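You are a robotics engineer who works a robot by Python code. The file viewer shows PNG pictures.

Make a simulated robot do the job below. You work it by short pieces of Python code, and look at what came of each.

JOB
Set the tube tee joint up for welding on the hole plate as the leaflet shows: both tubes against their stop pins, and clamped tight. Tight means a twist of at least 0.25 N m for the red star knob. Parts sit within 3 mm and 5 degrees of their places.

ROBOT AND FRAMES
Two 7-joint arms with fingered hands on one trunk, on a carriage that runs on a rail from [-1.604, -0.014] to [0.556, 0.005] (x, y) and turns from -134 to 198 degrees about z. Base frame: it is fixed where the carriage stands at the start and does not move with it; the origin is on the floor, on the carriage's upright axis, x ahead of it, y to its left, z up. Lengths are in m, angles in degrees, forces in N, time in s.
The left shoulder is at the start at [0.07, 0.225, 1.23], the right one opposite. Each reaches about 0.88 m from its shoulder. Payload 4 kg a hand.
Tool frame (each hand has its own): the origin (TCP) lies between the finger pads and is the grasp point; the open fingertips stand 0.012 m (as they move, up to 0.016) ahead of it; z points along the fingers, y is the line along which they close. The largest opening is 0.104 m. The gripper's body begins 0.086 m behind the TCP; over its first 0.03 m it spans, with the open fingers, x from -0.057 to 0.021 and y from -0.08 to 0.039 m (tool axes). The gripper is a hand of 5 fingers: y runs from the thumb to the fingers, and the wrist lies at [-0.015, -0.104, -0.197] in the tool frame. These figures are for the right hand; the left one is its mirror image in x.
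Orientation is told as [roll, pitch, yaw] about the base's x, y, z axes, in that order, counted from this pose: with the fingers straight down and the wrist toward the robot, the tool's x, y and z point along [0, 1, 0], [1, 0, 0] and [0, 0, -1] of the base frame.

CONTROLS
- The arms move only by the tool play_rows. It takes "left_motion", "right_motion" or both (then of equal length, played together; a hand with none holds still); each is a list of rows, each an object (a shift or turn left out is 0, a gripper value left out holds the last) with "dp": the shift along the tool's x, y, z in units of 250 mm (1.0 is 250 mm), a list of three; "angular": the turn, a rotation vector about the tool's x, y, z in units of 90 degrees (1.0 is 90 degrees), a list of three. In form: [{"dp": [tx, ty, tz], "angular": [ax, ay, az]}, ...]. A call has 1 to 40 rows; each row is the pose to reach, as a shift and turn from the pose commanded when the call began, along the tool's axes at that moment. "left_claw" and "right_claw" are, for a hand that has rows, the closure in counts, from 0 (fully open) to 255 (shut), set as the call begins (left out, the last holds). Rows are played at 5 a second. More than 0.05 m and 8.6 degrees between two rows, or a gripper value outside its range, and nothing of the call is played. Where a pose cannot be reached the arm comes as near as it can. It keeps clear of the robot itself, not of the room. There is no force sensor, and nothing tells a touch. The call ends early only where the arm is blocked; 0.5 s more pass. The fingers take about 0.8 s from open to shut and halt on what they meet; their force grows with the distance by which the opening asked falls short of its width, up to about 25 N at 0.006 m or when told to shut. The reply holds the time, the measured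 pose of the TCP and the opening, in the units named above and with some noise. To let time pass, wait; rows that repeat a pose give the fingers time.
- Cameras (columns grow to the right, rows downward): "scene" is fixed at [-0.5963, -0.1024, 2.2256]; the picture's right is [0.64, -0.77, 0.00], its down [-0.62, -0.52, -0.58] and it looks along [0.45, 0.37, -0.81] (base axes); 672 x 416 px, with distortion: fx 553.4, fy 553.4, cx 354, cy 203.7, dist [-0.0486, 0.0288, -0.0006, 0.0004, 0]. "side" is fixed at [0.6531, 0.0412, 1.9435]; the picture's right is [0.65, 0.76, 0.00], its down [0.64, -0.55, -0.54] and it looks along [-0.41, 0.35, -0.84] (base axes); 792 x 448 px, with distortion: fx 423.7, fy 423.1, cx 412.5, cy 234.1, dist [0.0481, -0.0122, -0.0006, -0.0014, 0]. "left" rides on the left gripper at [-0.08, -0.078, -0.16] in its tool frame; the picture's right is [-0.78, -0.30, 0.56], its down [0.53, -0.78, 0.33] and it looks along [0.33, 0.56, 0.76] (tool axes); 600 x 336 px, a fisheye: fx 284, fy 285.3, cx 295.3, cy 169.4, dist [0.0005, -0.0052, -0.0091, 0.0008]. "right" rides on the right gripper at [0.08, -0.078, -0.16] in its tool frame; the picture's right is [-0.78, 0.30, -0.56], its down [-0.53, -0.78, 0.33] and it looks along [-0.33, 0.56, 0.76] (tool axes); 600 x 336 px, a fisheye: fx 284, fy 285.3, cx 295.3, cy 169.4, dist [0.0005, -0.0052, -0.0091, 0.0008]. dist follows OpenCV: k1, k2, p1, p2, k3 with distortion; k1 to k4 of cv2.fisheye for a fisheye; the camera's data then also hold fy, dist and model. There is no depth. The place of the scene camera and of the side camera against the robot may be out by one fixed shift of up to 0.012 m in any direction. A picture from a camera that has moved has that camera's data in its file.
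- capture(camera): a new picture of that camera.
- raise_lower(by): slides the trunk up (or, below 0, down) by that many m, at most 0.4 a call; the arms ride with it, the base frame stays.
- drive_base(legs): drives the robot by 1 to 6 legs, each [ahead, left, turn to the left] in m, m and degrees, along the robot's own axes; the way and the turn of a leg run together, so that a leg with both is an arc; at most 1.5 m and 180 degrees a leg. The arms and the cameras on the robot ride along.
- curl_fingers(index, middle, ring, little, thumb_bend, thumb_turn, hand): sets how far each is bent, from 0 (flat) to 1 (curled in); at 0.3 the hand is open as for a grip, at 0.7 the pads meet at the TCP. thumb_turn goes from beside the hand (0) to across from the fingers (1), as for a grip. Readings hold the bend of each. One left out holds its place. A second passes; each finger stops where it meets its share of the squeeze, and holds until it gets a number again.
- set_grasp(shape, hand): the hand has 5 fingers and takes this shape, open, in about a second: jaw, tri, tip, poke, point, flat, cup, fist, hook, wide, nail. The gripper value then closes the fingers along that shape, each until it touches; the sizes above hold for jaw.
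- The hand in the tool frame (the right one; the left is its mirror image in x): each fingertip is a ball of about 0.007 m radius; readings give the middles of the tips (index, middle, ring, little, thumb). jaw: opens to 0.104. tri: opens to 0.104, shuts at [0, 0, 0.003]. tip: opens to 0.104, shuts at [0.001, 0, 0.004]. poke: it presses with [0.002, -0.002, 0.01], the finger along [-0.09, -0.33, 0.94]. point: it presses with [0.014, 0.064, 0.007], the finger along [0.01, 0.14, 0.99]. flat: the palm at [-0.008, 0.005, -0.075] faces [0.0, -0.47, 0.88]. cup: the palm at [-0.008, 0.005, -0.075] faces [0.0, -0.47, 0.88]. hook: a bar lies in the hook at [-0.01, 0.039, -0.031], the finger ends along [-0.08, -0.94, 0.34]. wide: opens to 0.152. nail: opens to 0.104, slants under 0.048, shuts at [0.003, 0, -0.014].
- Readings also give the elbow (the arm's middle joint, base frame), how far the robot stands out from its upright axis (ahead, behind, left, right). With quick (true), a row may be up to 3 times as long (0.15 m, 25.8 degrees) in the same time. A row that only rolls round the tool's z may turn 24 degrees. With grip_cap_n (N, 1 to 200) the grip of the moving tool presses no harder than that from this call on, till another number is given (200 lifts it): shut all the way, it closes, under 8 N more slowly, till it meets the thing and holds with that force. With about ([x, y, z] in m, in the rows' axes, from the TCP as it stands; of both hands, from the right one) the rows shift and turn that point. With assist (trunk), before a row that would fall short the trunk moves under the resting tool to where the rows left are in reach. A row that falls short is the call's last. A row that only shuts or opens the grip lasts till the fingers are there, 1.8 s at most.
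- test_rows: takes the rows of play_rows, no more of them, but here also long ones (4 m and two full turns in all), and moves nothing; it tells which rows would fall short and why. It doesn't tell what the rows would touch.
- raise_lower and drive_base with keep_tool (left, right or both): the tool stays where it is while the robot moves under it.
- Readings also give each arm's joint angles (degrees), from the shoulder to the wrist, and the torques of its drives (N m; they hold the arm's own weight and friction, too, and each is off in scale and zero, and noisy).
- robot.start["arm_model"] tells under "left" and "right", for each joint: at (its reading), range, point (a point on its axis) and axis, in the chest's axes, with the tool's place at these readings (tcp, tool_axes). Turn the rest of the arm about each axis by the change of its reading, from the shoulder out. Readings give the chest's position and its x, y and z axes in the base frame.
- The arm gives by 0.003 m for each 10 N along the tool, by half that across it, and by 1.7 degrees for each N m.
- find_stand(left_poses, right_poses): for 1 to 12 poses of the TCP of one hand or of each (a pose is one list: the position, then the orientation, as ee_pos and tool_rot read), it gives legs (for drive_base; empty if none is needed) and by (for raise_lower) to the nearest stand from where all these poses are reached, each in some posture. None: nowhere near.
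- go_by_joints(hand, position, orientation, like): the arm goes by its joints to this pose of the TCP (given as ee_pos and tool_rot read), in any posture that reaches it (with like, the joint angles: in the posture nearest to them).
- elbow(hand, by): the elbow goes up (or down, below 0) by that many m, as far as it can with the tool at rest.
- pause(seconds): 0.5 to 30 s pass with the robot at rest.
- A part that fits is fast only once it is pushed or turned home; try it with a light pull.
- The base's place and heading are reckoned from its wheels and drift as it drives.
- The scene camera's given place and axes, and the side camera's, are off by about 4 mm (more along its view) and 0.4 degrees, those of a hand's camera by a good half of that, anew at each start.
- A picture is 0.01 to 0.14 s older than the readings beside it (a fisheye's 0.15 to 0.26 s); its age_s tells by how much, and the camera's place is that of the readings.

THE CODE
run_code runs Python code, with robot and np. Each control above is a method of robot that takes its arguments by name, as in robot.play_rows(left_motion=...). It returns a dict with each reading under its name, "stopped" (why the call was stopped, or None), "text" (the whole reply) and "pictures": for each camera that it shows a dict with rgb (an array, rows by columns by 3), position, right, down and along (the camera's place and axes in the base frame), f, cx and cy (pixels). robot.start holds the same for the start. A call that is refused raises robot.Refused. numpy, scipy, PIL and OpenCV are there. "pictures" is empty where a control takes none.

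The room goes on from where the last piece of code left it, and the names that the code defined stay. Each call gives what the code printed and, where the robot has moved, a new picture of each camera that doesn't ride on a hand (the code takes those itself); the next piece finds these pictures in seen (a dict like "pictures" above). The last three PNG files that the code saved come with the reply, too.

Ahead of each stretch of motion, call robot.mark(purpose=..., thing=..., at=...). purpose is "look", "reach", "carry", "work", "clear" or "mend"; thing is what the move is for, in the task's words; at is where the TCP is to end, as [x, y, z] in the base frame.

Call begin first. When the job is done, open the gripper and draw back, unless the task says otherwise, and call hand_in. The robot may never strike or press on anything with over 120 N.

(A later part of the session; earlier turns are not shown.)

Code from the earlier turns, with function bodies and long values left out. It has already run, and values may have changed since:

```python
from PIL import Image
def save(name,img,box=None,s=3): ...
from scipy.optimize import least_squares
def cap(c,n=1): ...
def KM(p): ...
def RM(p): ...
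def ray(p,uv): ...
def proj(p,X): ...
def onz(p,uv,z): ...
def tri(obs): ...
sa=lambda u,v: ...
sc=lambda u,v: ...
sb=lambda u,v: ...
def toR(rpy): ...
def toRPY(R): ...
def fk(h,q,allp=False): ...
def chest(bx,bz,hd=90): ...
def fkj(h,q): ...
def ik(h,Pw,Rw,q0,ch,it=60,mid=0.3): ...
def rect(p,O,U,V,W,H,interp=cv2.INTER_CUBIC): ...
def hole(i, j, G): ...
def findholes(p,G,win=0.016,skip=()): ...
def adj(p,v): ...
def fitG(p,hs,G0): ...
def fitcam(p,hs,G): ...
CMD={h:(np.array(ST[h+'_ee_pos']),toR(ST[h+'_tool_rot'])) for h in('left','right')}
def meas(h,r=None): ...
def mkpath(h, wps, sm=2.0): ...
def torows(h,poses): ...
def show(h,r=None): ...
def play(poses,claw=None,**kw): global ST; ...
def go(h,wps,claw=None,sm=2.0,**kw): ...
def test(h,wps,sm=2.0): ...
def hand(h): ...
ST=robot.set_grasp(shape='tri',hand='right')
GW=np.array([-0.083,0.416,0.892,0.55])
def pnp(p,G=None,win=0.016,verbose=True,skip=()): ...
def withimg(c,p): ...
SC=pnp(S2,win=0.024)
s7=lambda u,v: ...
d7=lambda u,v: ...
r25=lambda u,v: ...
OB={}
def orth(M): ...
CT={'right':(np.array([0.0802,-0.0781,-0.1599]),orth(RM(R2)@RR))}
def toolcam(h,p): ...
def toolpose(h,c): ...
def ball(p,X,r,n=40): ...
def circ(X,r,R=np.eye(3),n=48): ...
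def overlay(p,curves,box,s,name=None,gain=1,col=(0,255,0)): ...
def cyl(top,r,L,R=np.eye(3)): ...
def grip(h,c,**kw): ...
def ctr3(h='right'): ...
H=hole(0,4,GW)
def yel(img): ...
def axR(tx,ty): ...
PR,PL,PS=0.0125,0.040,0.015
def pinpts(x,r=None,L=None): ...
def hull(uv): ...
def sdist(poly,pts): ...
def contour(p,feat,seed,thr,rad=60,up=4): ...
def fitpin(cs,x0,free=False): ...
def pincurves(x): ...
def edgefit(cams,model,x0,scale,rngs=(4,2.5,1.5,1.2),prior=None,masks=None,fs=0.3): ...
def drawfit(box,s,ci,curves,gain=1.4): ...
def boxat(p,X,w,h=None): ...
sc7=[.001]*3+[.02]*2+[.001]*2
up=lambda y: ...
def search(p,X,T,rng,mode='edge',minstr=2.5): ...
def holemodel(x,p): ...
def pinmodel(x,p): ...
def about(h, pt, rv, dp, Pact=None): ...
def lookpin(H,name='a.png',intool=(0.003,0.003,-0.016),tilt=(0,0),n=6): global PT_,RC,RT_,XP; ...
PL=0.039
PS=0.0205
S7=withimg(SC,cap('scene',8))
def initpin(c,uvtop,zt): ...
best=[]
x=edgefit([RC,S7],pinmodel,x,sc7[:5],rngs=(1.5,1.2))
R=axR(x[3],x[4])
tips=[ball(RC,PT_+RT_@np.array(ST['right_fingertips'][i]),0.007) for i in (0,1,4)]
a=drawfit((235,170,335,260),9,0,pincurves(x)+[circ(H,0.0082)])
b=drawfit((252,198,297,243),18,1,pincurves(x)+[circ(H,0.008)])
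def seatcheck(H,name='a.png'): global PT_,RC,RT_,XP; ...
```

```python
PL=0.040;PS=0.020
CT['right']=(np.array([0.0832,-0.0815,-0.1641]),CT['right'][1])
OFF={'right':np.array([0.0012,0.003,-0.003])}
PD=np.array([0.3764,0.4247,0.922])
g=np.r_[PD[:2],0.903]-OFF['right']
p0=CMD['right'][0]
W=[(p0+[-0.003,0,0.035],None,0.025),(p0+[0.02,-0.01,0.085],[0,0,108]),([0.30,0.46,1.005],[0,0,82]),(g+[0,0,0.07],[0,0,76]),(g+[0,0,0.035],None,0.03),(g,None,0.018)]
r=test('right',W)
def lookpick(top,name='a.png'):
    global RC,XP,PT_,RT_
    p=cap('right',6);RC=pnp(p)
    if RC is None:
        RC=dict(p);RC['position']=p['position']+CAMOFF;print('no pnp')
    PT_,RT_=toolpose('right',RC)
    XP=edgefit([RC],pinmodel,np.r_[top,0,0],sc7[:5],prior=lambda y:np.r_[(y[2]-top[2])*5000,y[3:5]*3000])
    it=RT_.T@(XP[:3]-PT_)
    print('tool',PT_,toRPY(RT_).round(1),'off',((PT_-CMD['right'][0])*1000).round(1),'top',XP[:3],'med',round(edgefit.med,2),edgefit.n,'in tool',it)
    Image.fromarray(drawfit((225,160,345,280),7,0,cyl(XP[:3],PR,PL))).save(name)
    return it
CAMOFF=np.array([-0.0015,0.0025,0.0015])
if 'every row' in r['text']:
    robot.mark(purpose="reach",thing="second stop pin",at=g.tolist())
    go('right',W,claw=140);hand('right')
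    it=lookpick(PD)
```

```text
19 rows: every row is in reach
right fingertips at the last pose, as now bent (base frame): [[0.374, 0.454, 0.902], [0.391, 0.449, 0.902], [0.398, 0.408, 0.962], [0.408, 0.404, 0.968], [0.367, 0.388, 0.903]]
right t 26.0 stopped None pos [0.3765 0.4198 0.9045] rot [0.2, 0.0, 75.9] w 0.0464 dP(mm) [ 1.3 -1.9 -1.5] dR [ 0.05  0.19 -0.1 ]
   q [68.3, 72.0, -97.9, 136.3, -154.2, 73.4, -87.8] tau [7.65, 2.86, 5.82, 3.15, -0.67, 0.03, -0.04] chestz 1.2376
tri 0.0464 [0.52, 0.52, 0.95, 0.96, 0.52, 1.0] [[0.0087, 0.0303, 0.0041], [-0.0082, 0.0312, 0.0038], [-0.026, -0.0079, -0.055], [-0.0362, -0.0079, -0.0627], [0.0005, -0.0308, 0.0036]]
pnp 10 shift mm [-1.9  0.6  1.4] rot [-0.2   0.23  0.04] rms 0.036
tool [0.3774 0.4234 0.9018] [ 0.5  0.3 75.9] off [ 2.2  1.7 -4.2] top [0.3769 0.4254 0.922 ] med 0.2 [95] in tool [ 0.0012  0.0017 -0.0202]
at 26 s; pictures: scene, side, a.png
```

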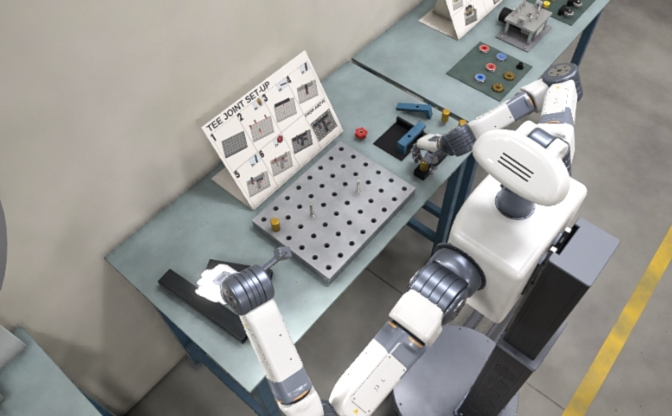

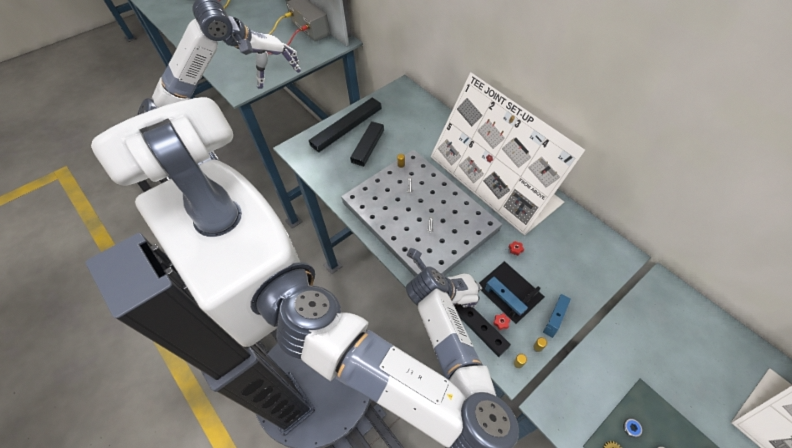

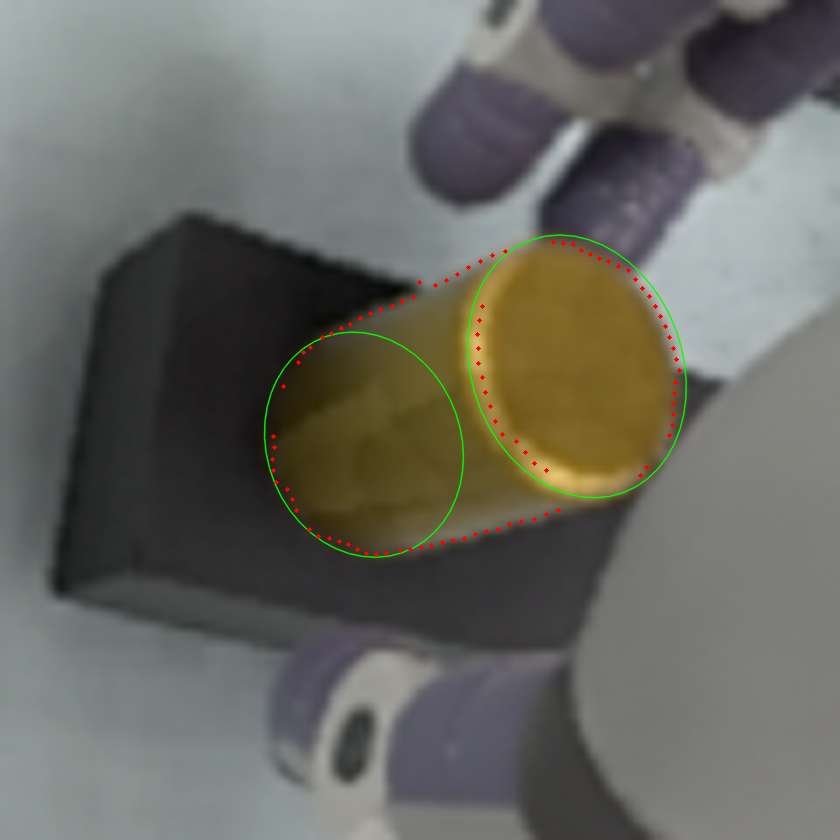

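```python
d=RT_@np.array([it[0]-0.0,it[1]-0.0012,0])
play({'right':[(CMD['right'][0]+d,CMD['right'][1])]*3},{'right':213});hand('right');print(ctr3())
it=lookpick(PD)
```

```text
right t 27.1 stopped None pos [0.3749 0.421  0.906 ] rot [0.2, -0.1, 75.9] w 0.0221 dP(mm) [ 0.7 -1.5 -0. ] dR [ 0.15  0.17 -0.1 ]
   q [68.4, 71.6, -97.7, 136.1, -153.9, 73.6, -87.9] tau [8.34, 3.8, 5.96, 3.03, -0.86, 0.19, -0.07] chestz 1.2376
tri 0.0221 [0.64, 0.63, 0.97, 0.99, 0.62, 1.0] [[0.01, 0.0161, 0.0036], [-0.0089, 0.0175, 0.0029], [-0.0255, -0.0069, -0.0596], [-0.0366, -0.008, -0.0645], [0.0009, -0.0149, 0.0022]]
[-0.0005  0.0024  0.0173]
pnp 10 shift mm [-1.9  0.1  0.6] rot [-0.1   0.2   0.13] rms 0.052
tool [0.376  0.4247 0.9006] [ 0.4  0.3 75.9] off [ 1.9  2.2 -5.5] top [0.3794 0.4278 0.919 ] med 0.34 [84] in tool [-0.0024  0.0038 -0.0185]
at 27 s; pictures: scene, side, a.png
```

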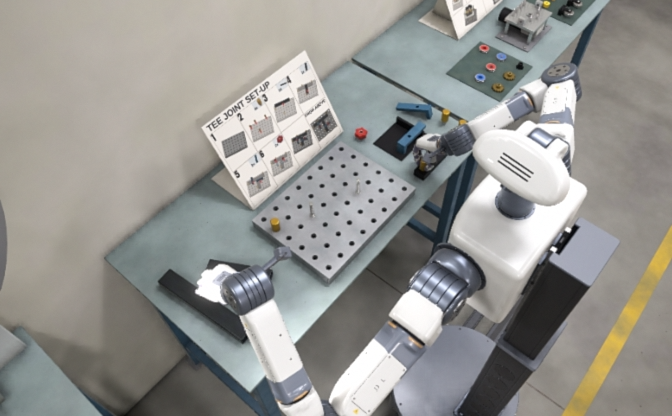

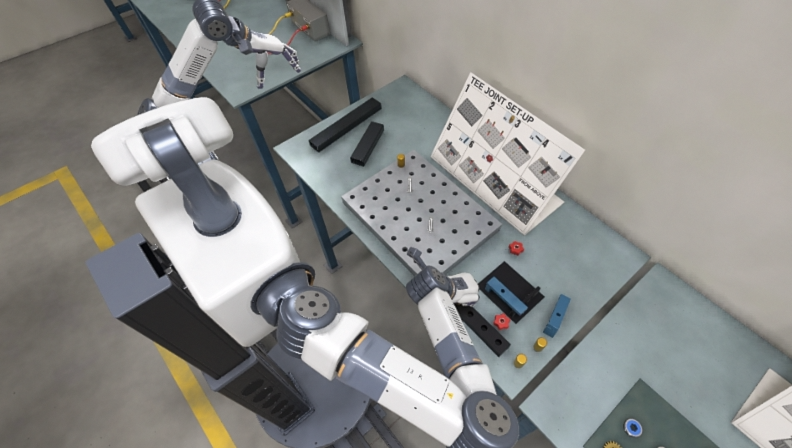

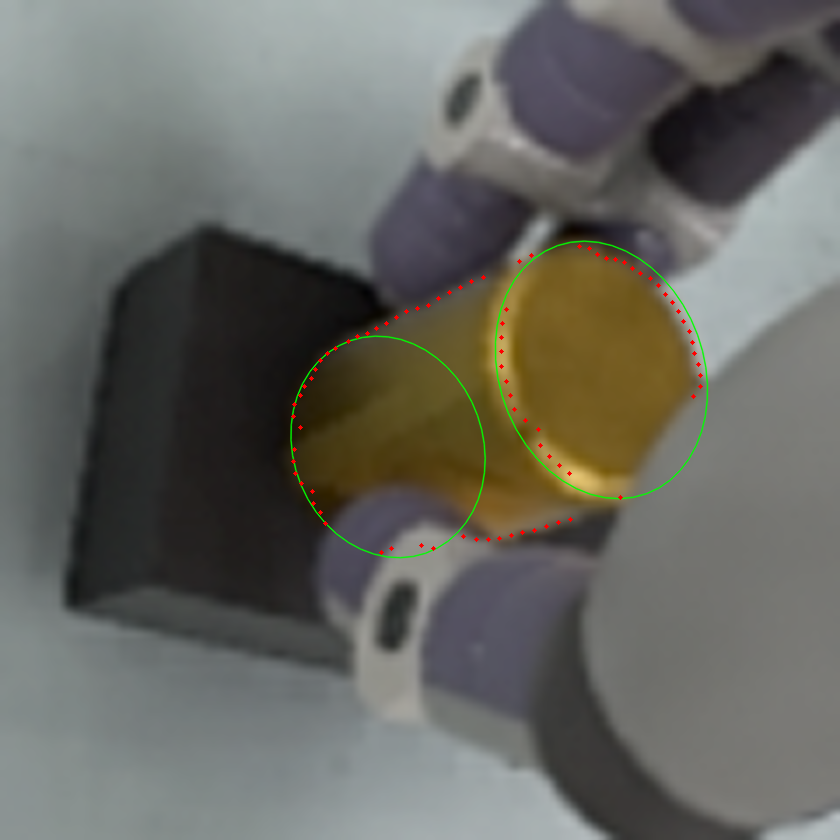

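```python
def carrypin(H,yaw,mids,off,it=(-0.001,0.002),lift=0.028):
    p0=CMD['right'][0];R=toR([0,0,yaw])
    g=H+[0,0,0.048]-R@np.r_[it,0]-np.array(off)
    W=[(p0+[0,0,lift],None,0.012),(p0+[-0.005,0.005,0.09],None)]+mids+[(g+[0,0,0.06],[0,0,yaw]),(g,None,0.02)]
    r=test('right',W)
    if 'every row' in r['text']:
        go('right',W);hand('right');print(ctr3());return True
H=hole(2,5,GW)
robot.mark(purpose="carry",thing="second stop pin",at=[H[0],H[1],0.916])
if carrypin(H,103,[([0.30,0.52,1.03],[0,0,84]),([0.06,0.655,1.025],[0,0,101])],[0.0005,0.0038,-0.005]):
    tip=lookpin(H,intool=(-0.001,0.002,-0.020))
```

```text
19 rows: every row is in reach
right fingertips at the last pose, as now bent (base frame): [[0.002, 0.673, 0.942], [0.019, 0.678, 0.942], [0.04, 0.659, 1.004], [0.051, 0.66, 1.01], [0.016, 0.645, 0.943]]
right t 31.6 stopped None pos [0.0154 0.6588 0.9467] rot [0.0, 0.2, 102.9] w 0.02 dP(mm) [ 1.8 -2.2  1.7] dR [-0.19 -0.04 -0.1 ]
   q [81.9, 3.6, -92.7, 68.2, -128.0, 62.9, -119.2] tau [19.19, -0.17, 8.2, 1.64, -0.61, -0.48, -0.08] chestz 1.2282
tri 0.02 [0.64, 0.63, 1.0, 1.0, 0.63, 1.0] [[0.01, 0.0161, 0.0036], [-0.0089, 0.0175, 0.0029], [-0.0253, -0.0039, -0.0656], [-0.0372, -0.005, -0.0701], [0.0009, -0.0149, 0.0022]]
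[-0.0005  0.0024  0.0173]
pnp 10 shift mm [-1.1  1.7 -0.5] rot [-0.32  0.02 -0.44] rms 0.072
tool [0.0152 0.6629 0.9406] [  0.2   0.5 102.5] top [0.0165 0.6665 0.9606] tilt [-1.6  0.2] tip-hole mm [ 1.7 -2.1  8.6] med 0.2 [97] in tool [-0.0019  0.003  -0.02  ]
at 32 s; pictures: scene, side, a.png
```

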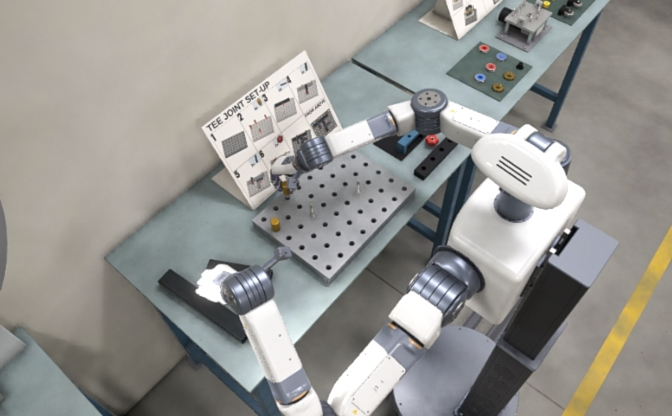

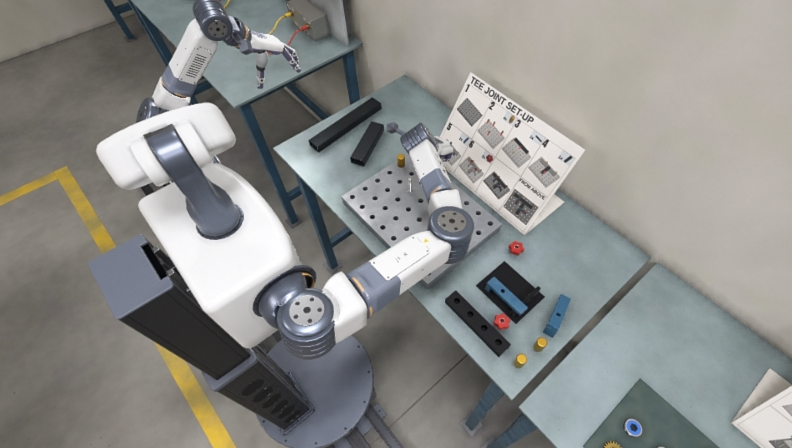

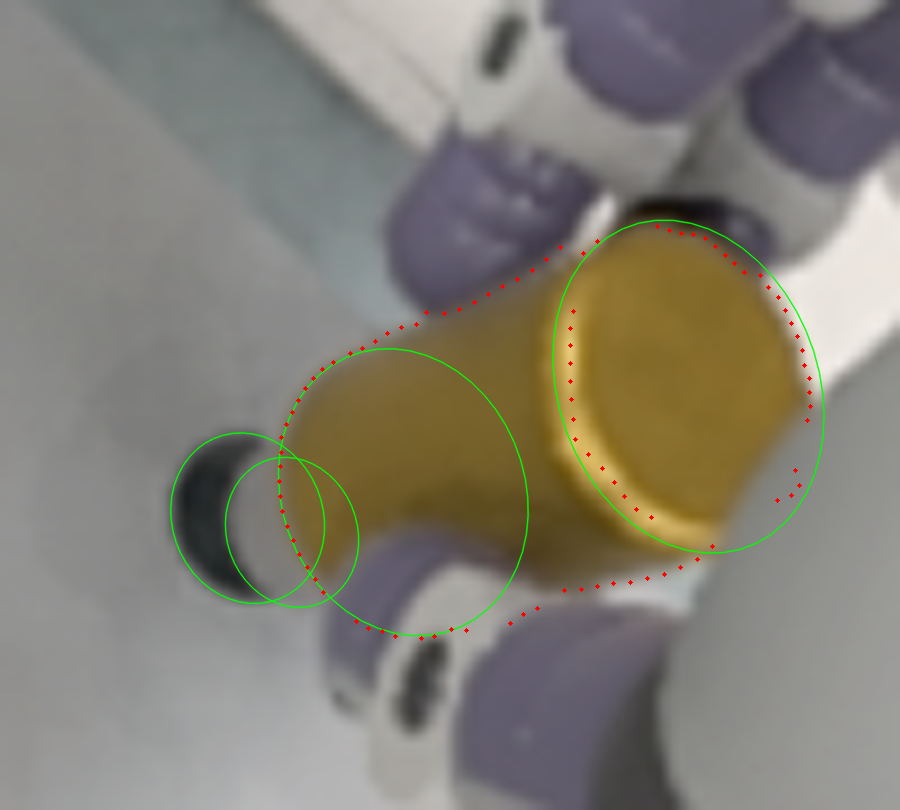

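```python
def insertpin(H,tip,depth=0.018,rv=(0,0,0)):
    d=H-tip;Pn,e=about('right',tip,list(rv),np.r_[d[:2],0],PT_)
    go('right',[(Pn+[0,0,d[2]+0.005],e,0.003,1.5),(Pn+[0,0,d[2]-0.004],None,0.004),(Pn+[0,0,d[2]-depth],None,0.006)],sm=1);hand('right')
insertpin(H,tip+[0,0.0003,0],rv=(1,0,0))
tip=lookpin(H,intool=(-0.002,0.003,-0.020))
```

```text
right t 34.3 stopped None pos [0.0116 0.6609 0.9193] rot [-0.3, -0.8, 103.0] w 0.0201 dP(mm) [-0.3 -1.2  0.9] dR [-0.15 -0.11 -0.  ]
   q [79.7, 2.7, -94.4, 66.3, -131.0, 60.3, -117.7] tau [19.37, -1.4, 7.32, 1.38, -0.65, -0.56, -0.02] chestz 1.2282
tri 0.0201 [0.64, 0.62, 1.0, 1.0, 0.63, 1.0] [[0.0093, 0.0148, 0.0033], [-0.0094, 0.0175, 0.0039], [-0.0253, -0.0039, -0.0656], [-0.0372, -0.005, -0.0701], [0.0007, -0.0155, 0.0013]]
pnp 10 shift mm [-0.6  1.7 -0.3] rot [-0.17 -0.04 -0.01] rms 0.061
tool [0.0127 0.6652 0.9137] [ -0.1  -0.5 103. ] top [0.0138 0.669  0.9324] tilt [-0.7 -1.6] tip-hole mm [  0.9   1.4 -19.5] med 0.17 [91] in tool [-0.002   0.0036 -0.0187]
at 34 s; pictures: scene, side, a.png
```

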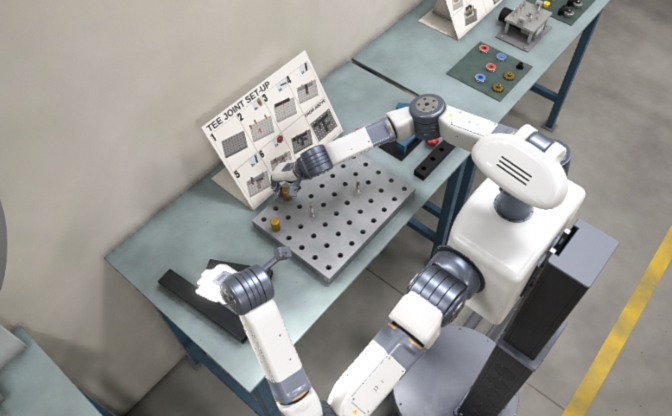

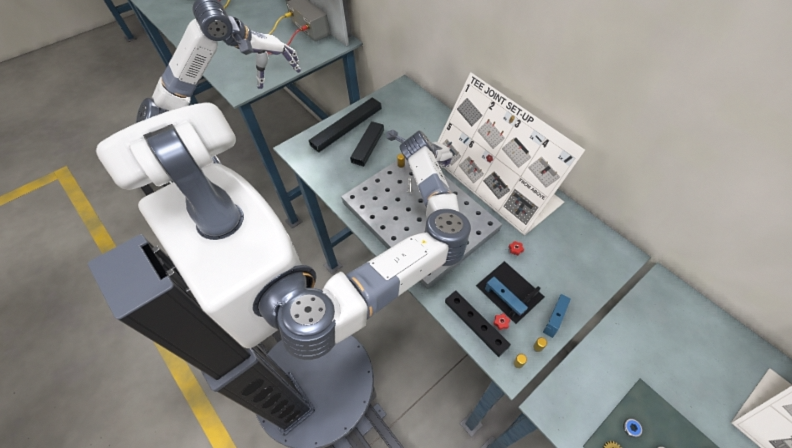

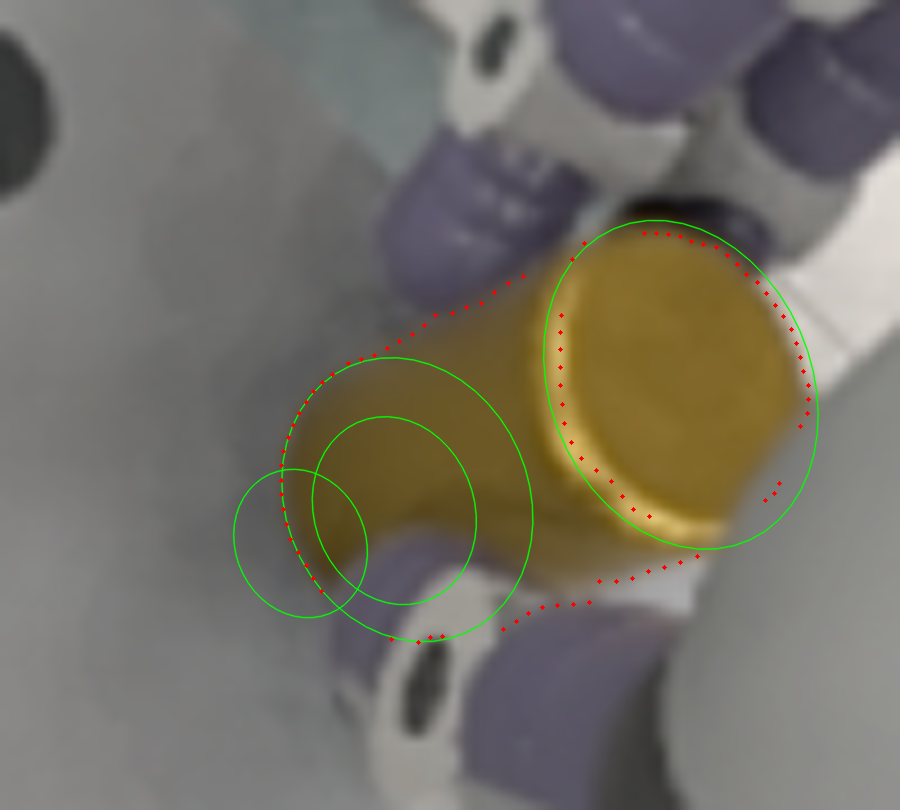

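```python
robot.mark(purpose="clear",thing="second stop pin",at=CMD['right'][0].tolist())
grip('right',140)
seatcheck(H,'b.png')
PB=np.array([0.595,0.4287,0.912]);PA=np.array([0.5998,0.4977,0.912])
OFF['right']=np.array([0.002,0.0025,-0.004])
def gopick(top,yaw,mids,up=0.04):
    g=np.r_[top[:2],top[2]-0.020]-toR([0,0,yaw])@np.array([0.0005,0.0012,0])-OFF['right']
    p0=CMD['right'][0]
    W=[(p0+[0,0,up],None,0.025)]+mids+[(g+[0,0,0.085],[0,0,yaw]),(g+[0,0,0.04],None,0.03),(g,None,0.016)]
    r=test('right',W)
    if 'every row' in r['text']:
        go('right',W);hand('right');return True
if abs(XP[2]-0.932)<0.002:
    robot.mark(purpose="reach",thing="third stop pin",at=[0.595,0.4287,0.895])
    if gopick(PB,50,[([0.06,0.655,1.01],[0,0,98]),([0.45,0.50,1.02],[0,0,60])]):
        it=lookpick(PB);save('c.png',RC['rgb'],None,2)
```

```text
right t 35.8 stopped None pos [0.011  0.6604 0.9197] rot [-0.3, -0.8, 103.0] w 0.048 dP(mm) [-0.9 -1.7  1.3] dR [-0.15 -0.11 -0.  ]
   q [79.7, 2.6, -94.4, 66.4, -131.1, 60.3, -117.5] tau [17.85, -0.19, 7.05, 1.96, -0.47, -0.26, -0.11] chestz 1.2282
tri 0.048 [0.52, 0.52, 0.95, 0.96, 0.51, 1.0] [[0.0083, 0.0304, 0.0045], [-0.0093, 0.0304, 0.0033], [-0.025, -0.0078, -0.0557], [-0.0364, -0.0086, -0.0619], [0.0, -0.032, 0.0035]]
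pnp 10 shift mm [-1.8  0.3  0.4] rot [-0.13 -0.03  0.11] rms 0.093
top-plate mm [-0.   0.5 38.7] tilt [-0.1 -0.2] 0.18 [104]
23 rows: every row is in reach
right fingertips at the last pose, as now bent (base frame): [[0.605, 0.452, 0.892], [0.619, 0.441, 0.892], [0.607, 0.401, 0.952], [0.615, 0.394, 0.958], [0.572, 0.399, 0.893]]
right t 41.4 stopped None pos [0.5936 0.4231 0.8956] rot [0.0, 0.0, 49.7] w 0.048 dP(mm) [ 1.  -1.9 -0.4] dR [ 0.   0.  -0.3]
   q [71.4, 92.2, -97.4, 120.2, -143.8, 60.2, -91.2] tau [6.58, 4.02, 7.0, 1.54, -0.38, 0.16, -0.11] chestz 1.2252
tri 0.048 [0.52, 0.52, 0.95, 0.96, 0.51, 1.0] [[0.0083, 0.0304, 0.0045], [-0.0093, 0.0304, 0.0033], [-0.025, -0.0078, -0.0557], [-0.0364, -0.0086, -0.0619], [0.0, -0.032, 0.0035]]
few holes 0
no pnp
tool [0.5955 0.425  0.8944] [ 0.1  0.1 49.8] off [ 2.9  0.  -1.6] top [0.5964 0.4274 0.912 ] med 0.31 [59] in tool [ 0.0009  0.0024 -0.0176]
at 41 s; pictures: scene, side, b.png, a.png, c.png
```

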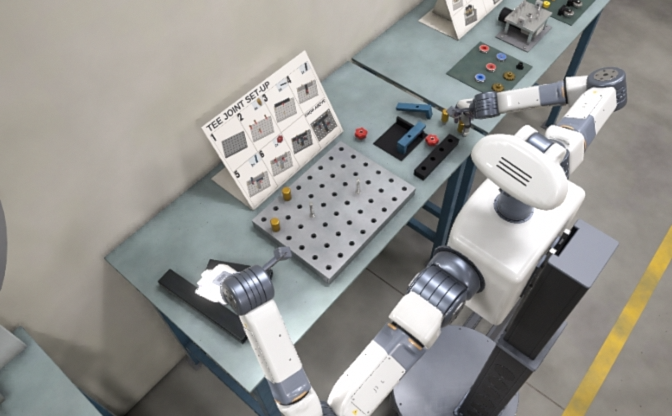

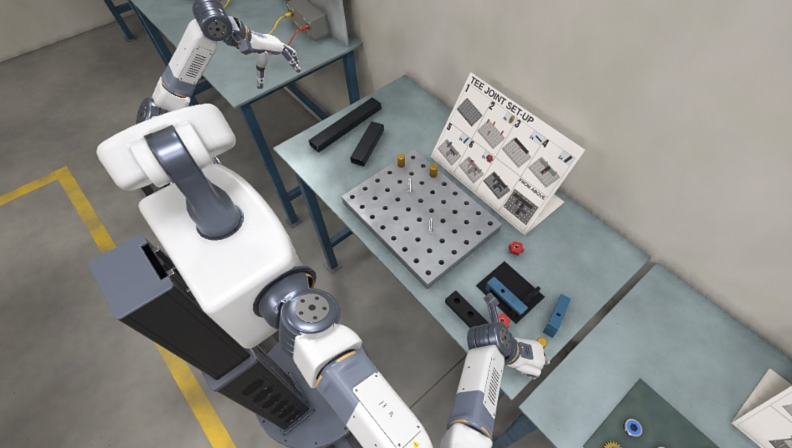

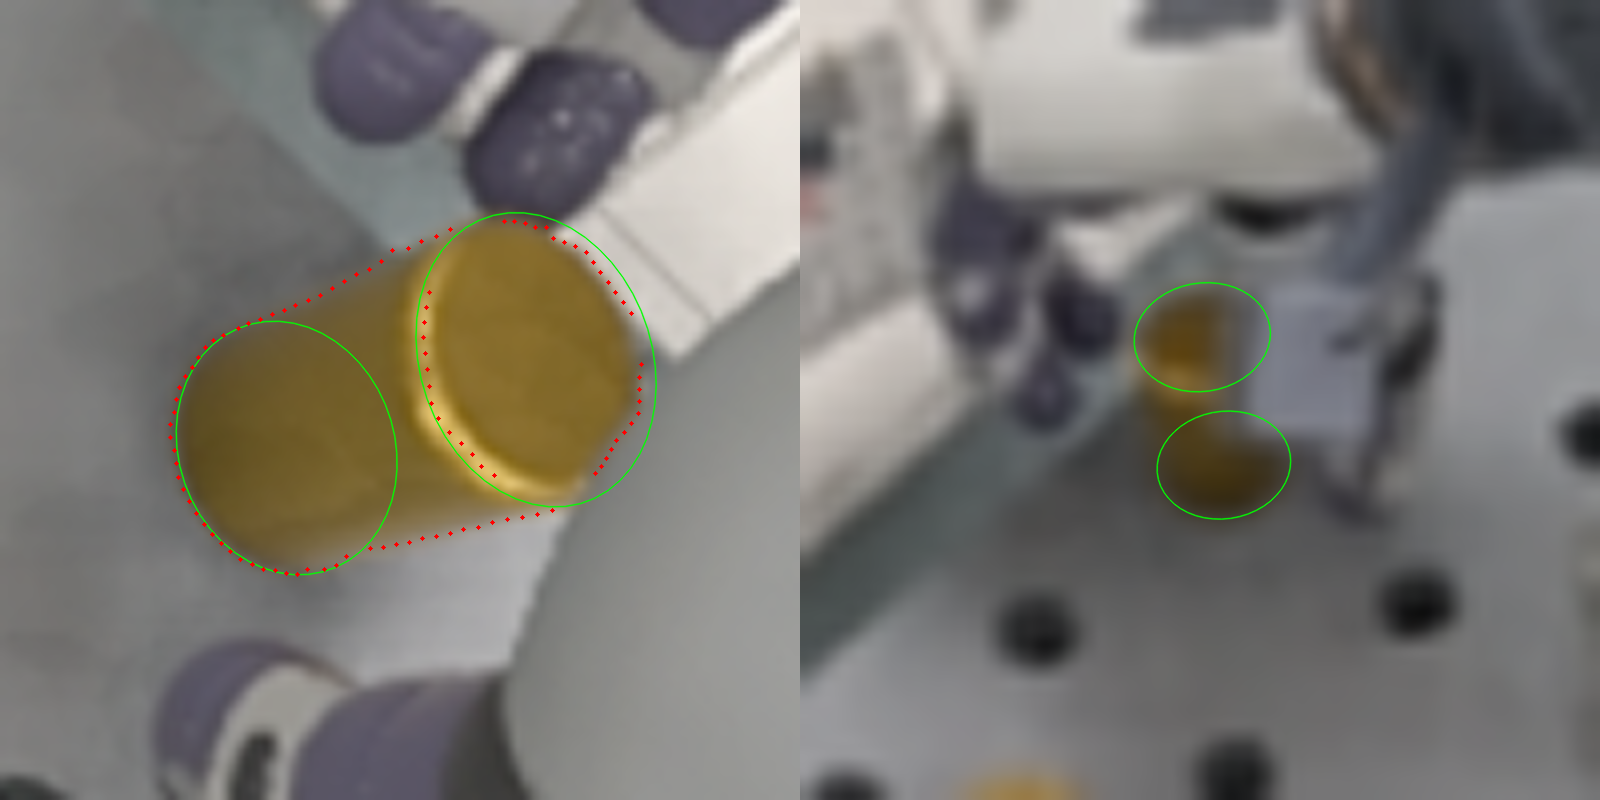

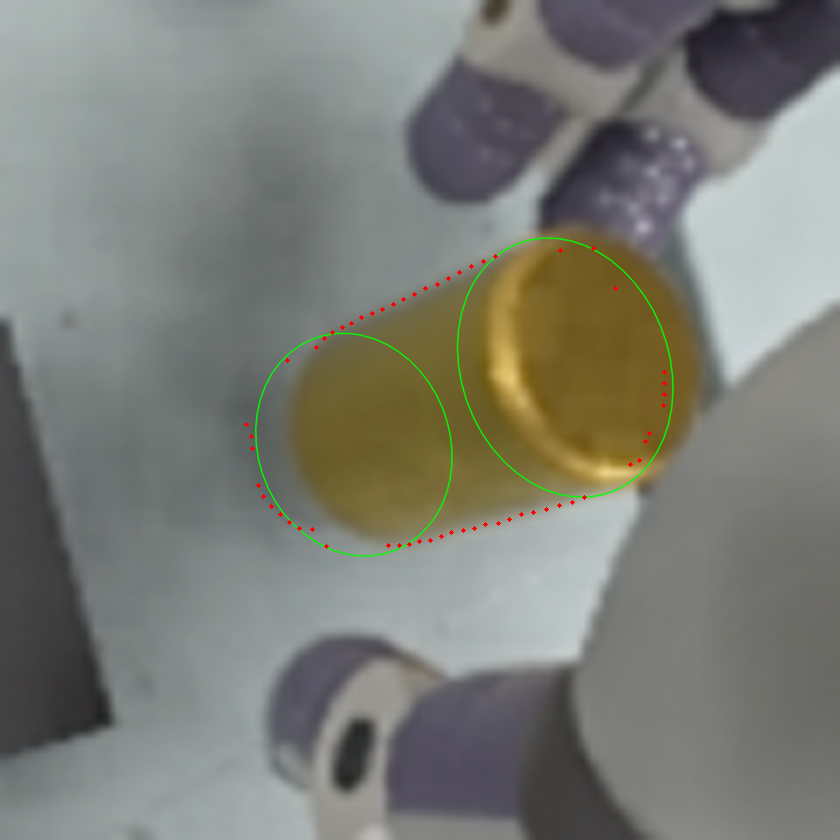

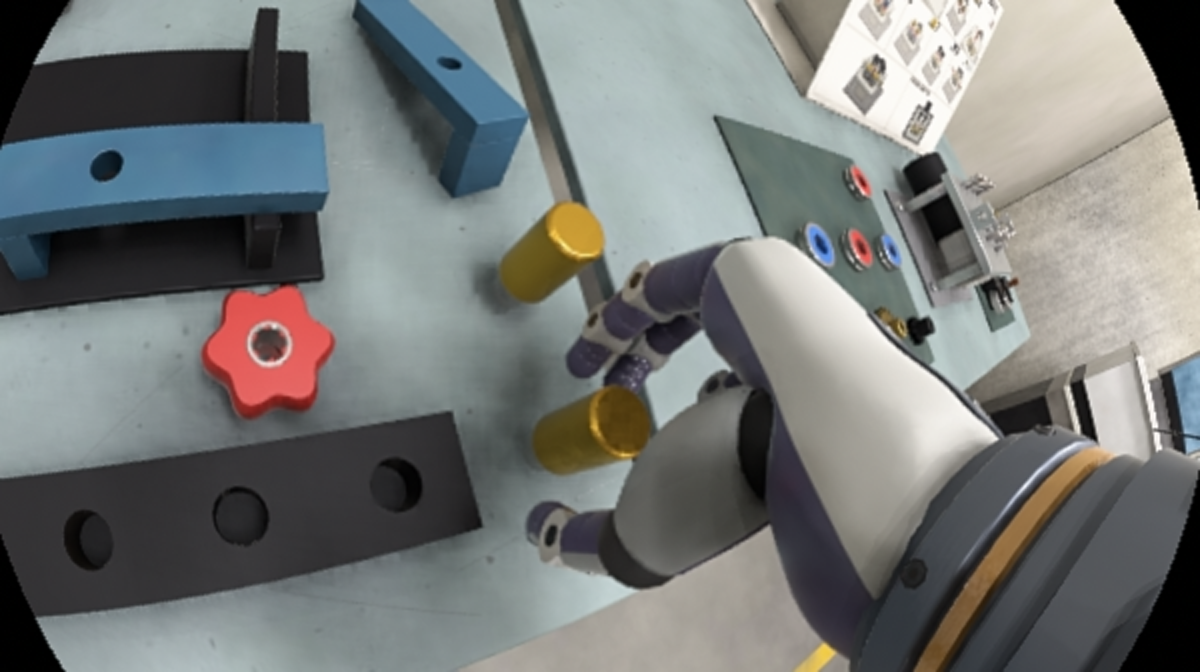

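```python
def fitpts(p,L,rotw=200):
    f=lambda v:np.r_[np.concatenate([proj(adj(p,v),X)-uv for X,uv in L]),v[3:]*rotw]
    s=least_squares(f,np.zeros(6),loss='soft_l1',f_scale=0.7);print('shift',(s.x[:3]*1000).round(1),np.degrees(s.x[3:]).round(2),s.fun.round(1));return adj(p,s.x)
L=[((0.4267,0.426,0.882),sb(89,540)),((0.4767,0.4263,0.882),sb(241,515)),((0.5267,0.4265,0.882),sb(396,484)),(OB['knob1'],sb(269,344)),(OB['cl1'],sb(107,165)),(OB['cl2'],sb(450,64)),(PA,sb(575,232)),(PB,sb(622,422))]
RB=fitpts(RC,L);PT_,RT_=toolpose('right',RB);print(PT_,PT_-CMD['right'][0])
x=edgefit([RB],pinmodel,np.r_[PB,0,0],sc7[:5],prior=lambda y:np.r_[(y[2]-0.912)*5000,y[3:5]*3000]);it=RT_.T@(x[:3]-PT_);print(x,it,edgefit.med,edgefit.n)
a=drawfit((225,160,345,280),7,0,cyl(x[:3],PR,PL))
x2=edgefit([RB],pinmodel,x,sc7[:5],prior=lambda y:y[3:5]*3000);print(x2,RT_.T@(x2[:3]-PT_),edgefit.med,edgefit.n)
xa=edgefit([RB],pinmodel,np.r_[PA,0,0],sc7[:5],prior=lambda y:np.r_[(y[2]-0.912)*5000,y[3:5]*3000]);print(xa)
Image.fromarray(a).save('a.png')
save('b.png',RB['rgb'],(90,130,180,220),10)
```

```text
shift [-3.   1.  -2.3] [ 0.05 -0.01  0.04] [-0.3 -0.6  0.1  0.3  0.4  0.7  0.4 -0.  -0.2  0.2 -0.1 -0.6  0.1  0.1 -1.1 -0.3  0.2 -0.   0.1]
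[0.5926 0.4262 0.8921] [-0.0001  0.0012 -0.0039]
[ 0.5962  0.4288  0.912  -0.     -0.    ] [-0.001   0.0043 -0.0199] 0.17436603387162902 [100]
[ 0.5955  0.4288  0.9132  0.     -0.    ] [-0.0005  0.0038 -0.0211] 0.16034405432927482 [99]
[ 0.6001  0.4982  0.9139 -0.      0.    ]
at 41 s; pictures: a.png, b.png
```

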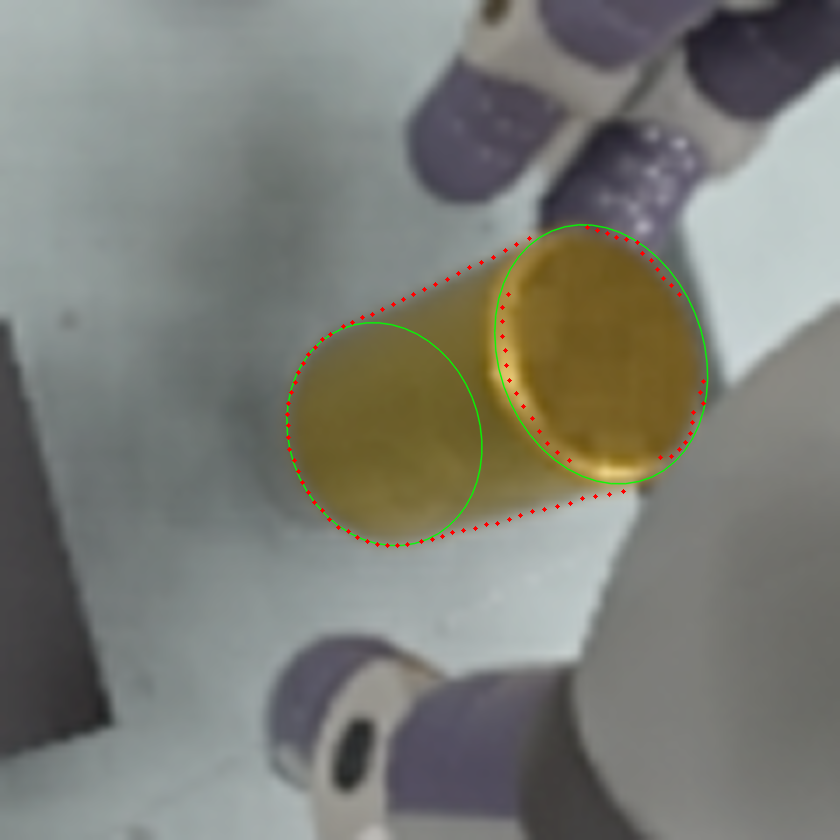

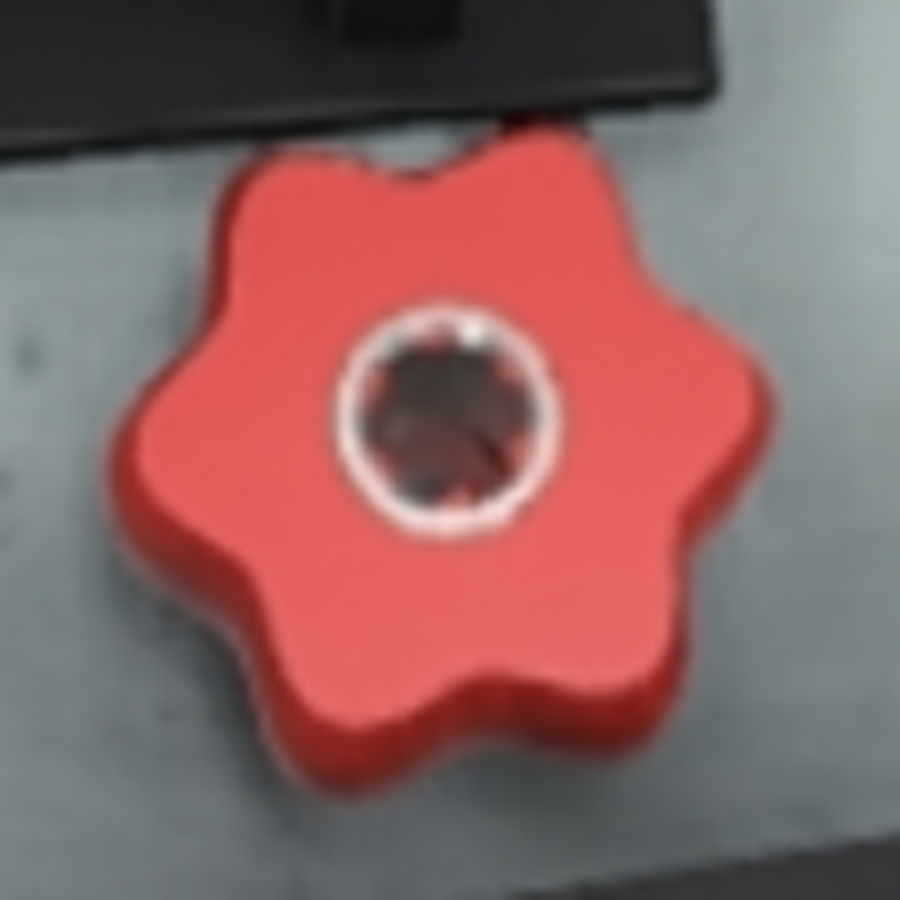

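```python
d=RT_@np.array([0,0.0022,0])
play({'right':[(CMD['right'][0]+d,CMD['right'][1])]*3},{'right':213});hand('right');c=ctr3();print(c)
H=hole(6,5,GW)
if 0.017<ST['right_width']<0.026 and abs(c[0])<0.004:
    robot.mark(purpose="carry",thing="third stop pin",at=[H[0],H[1],0.916])
    if carrypin(H,85,[([0.50,0.50,1.01],[0,0,58]),([0.26,0.645,1.02],[0,0,82])],[0.0015,0.003,-0.0045],lift=0.012):
        tip=lookpin(H,intool=(-0.001,0.003,-0.020))
```

```text
right t 42.5 stopped None pos [0.5942 0.4261 0.8965] rot [0.0, 0.0, 49.7] w 0.0241 dP(mm) [ 0.2 -0.5  0.5] dR [ 0.   0.  -0.3]
   q [71.4, 92.1, -97.4, 119.8, -143.6, 60.0, -91.5] tau [5.65, 3.8, 6.98, 1.6, -0.76, -0.07, -0.08] chestz 1.2252
tri 0.0241 [0.64, 0.63, 0.96, 0.97, 0.61, 1.0] [[0.0093, 0.0159, 0.0028], [-0.0095, 0.0166, 0.0031], [-0.0251, -0.0068, -0.057], [-0.0364, -0.0086, -0.0619], [0.0004, -0.0174, 0.0021]]
[-0.0007  0.0007  0.0182]
18 rows: every row is in reach
right fingertips at the last pose, as now bent (base frame): [[0.205, 0.679, 0.941], [0.223, 0.679, 0.941], [0.237, 0.654, 1.0], [0.247, 0.652, 1.006], [0.211, 0.646, 0.943]]
right t 46.7 stopped None pos [0.2093 0.6622 0.9458] rot [0.3, 0.1, 84.9] w 0.019 dP(mm) [-2.6 -1.8  1.3] dR [-0.07  0.31 -0.1 ]
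   q [81.6, 28.7, -92.5, 86.5, -132.0, 68.1, -108.0] tau [18.4, 0.41, 8.61, 1.67, -0.76, -0.12, -0.08] chestz 1.2296
tri 0.019 [0.65, 0.63, 1.0, 1.0, 0.63, 1.0] [[0.0088, 0.0145, 0.002], [-0.0094, 0.0178, 0.0036], [-0.0257, -0.0049, -0.0661], [-0.0371, -0.0057, -0.0709], [-0.0004, -0.0166, 0.0037]]
[-0.003   0.0011  0.0179]
pnp 12 shift mm [-1.9  1.6  1.3] rot [-0.26  0.01  0.16] rms 0.105
tool [0.2108 0.667  0.9401] [ 0.4  0.4 84.9] top [0.2135 0.6697 0.9597] tilt [-1.4  1.6] tip-hole mm [-2.8 -0.7  7.7] med 0.21 [87] in tool [-0.0023  0.0028 -0.0196]
at 47 s; pictures: scene, side, a.png
```

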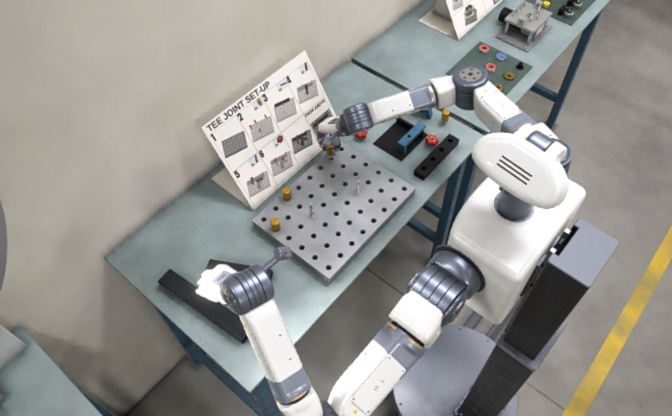

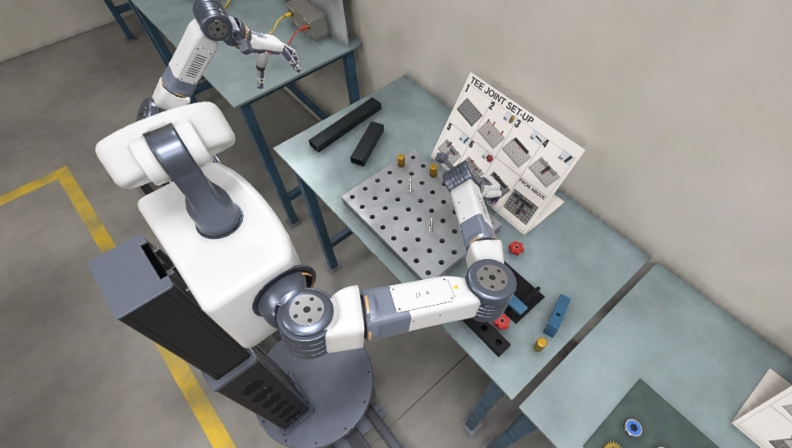

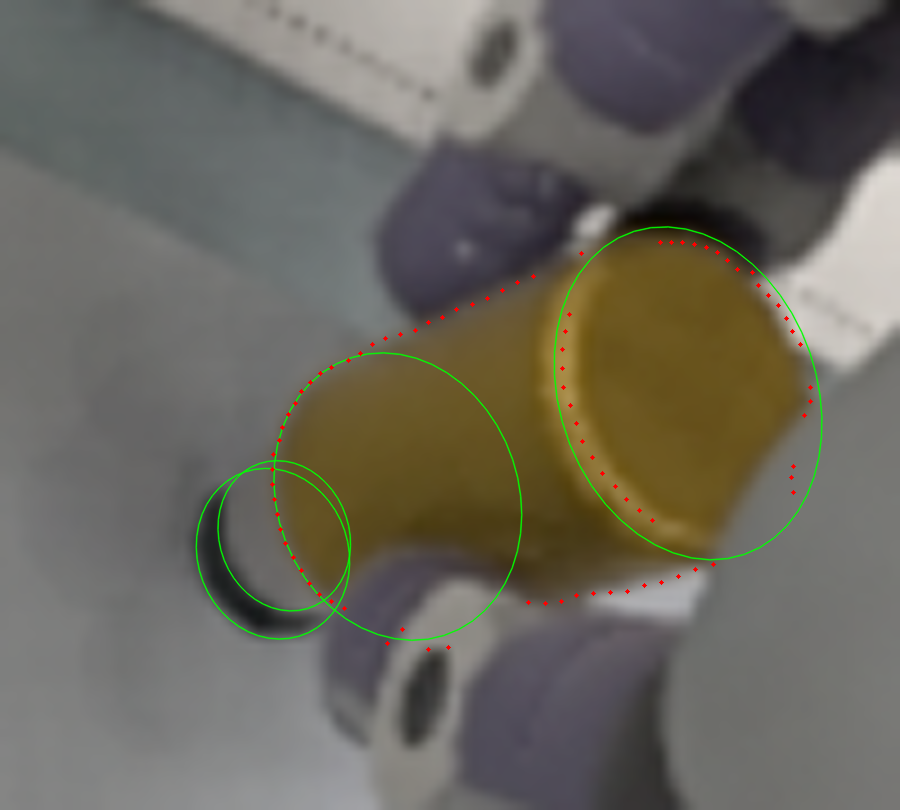

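```python
def alignpin(H,tip,rv=(0,0,0),h=0.003):
    Pn,e=about('right',tip,list(rv),H+[0,0,h]-tip,PT_)
    go('right',[(Pn,e,0.004,1.5)],sm=1)
    return lookpin(H,name='b.png',intool=RT_.T@(XP[:3]-PT_))
def pushpin(H,tip,depth=0.019):
    d=H-tip;Pn=CMD['right'][0]+np.r_[d[:2],0]
    go('right',[(Pn+[0,0,min(d[2]+0.002,-0.001)],None,0.003),(Pn+[0,0,d[2]-0.004],None,0.004),(Pn+[0,0,d[2]-depth],None,0.006)],sm=1);hand('right')
    return lookpin(H,intool=RT_.T@(XP[:3]-PT_))
tip=alignpin(H,tip+[0.0004,0,0],rv=(0.8,-0.8,0))
if np.linalg.norm((tip-H)[:2])<0.0018: tip=pushpin(H,tip)
```

```text
right t 47.7 stopped None pos [0.2137 0.6625 0.9398] rot [-0.7, -0.9, 84.9] w 0.019 dP(mm) [-0.1 -1.6  0.1] dR [ 0.04  0.02 -0.11]
   q [81.3, 28.8, -93.3, 86.9, -133.8, 68.1, -107.2] tau [18.44, 0.39, 8.0, 2.06, -0.78, -0.14, -0.05] chestz 1.2296
pnp 12 shift mm [-2.8  0.8 -0.1] rot [-0.2   0.11 -0.02] rms 0.116
tool [0.2141 0.6671 0.9347] [-0.5 -0.6 84.9] top [0.2163 0.6693 0.9546] tilt [-0.4  0.4] tip-hole mm [1.3 0.  2.6] med 0.21 [84] in tool [-0.0022  0.0026 -0.0199]
right t 49.5 stopped None pos [0.2123 0.6631 0.9163] rot [-0.6, -0.9, 84.9] w 0.0182 dP(mm) [-0.2 -0.9 -1.8] dR [ 0.04  0.12 -0.1 ]
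   q [79.3, 28.2, -94.2, 85.4, -135.7, 66.2, -106.2] tau [18.25, 0.08, 8.38, 1.39, -0.69, -0.2, 0.0] chestz 1.2296
tri 0.0182 [0.64, 0.63, 1.0, 1.0, 0.63, 1.0] [[0.0079, 0.0146, 0.0042], [-0.0094, 0.0178, 0.0036], [-0.0249, -0.0054, -0.0649], [-0.0372, -0.0061, -0.0698], [-0.0004, -0.0166, 0.0037]]
pnp 10 shift mm [-2.6  1.7  0.1] rot [-0.16 -0.06 -0.02] rms 0.083
tool [0.2136 0.6677 0.9122] [-0.6 -0.6 84.9] top [0.2138 0.6689 0.9333] tilt [-0.9 -1.1] tip-hole mm [  0.4  -0.9 -18.6] med 0.23 [93] in tool [-0.0003  0.0015 -0.0211]
at 49 s; pictures: scene, side, b.png, a.png
```

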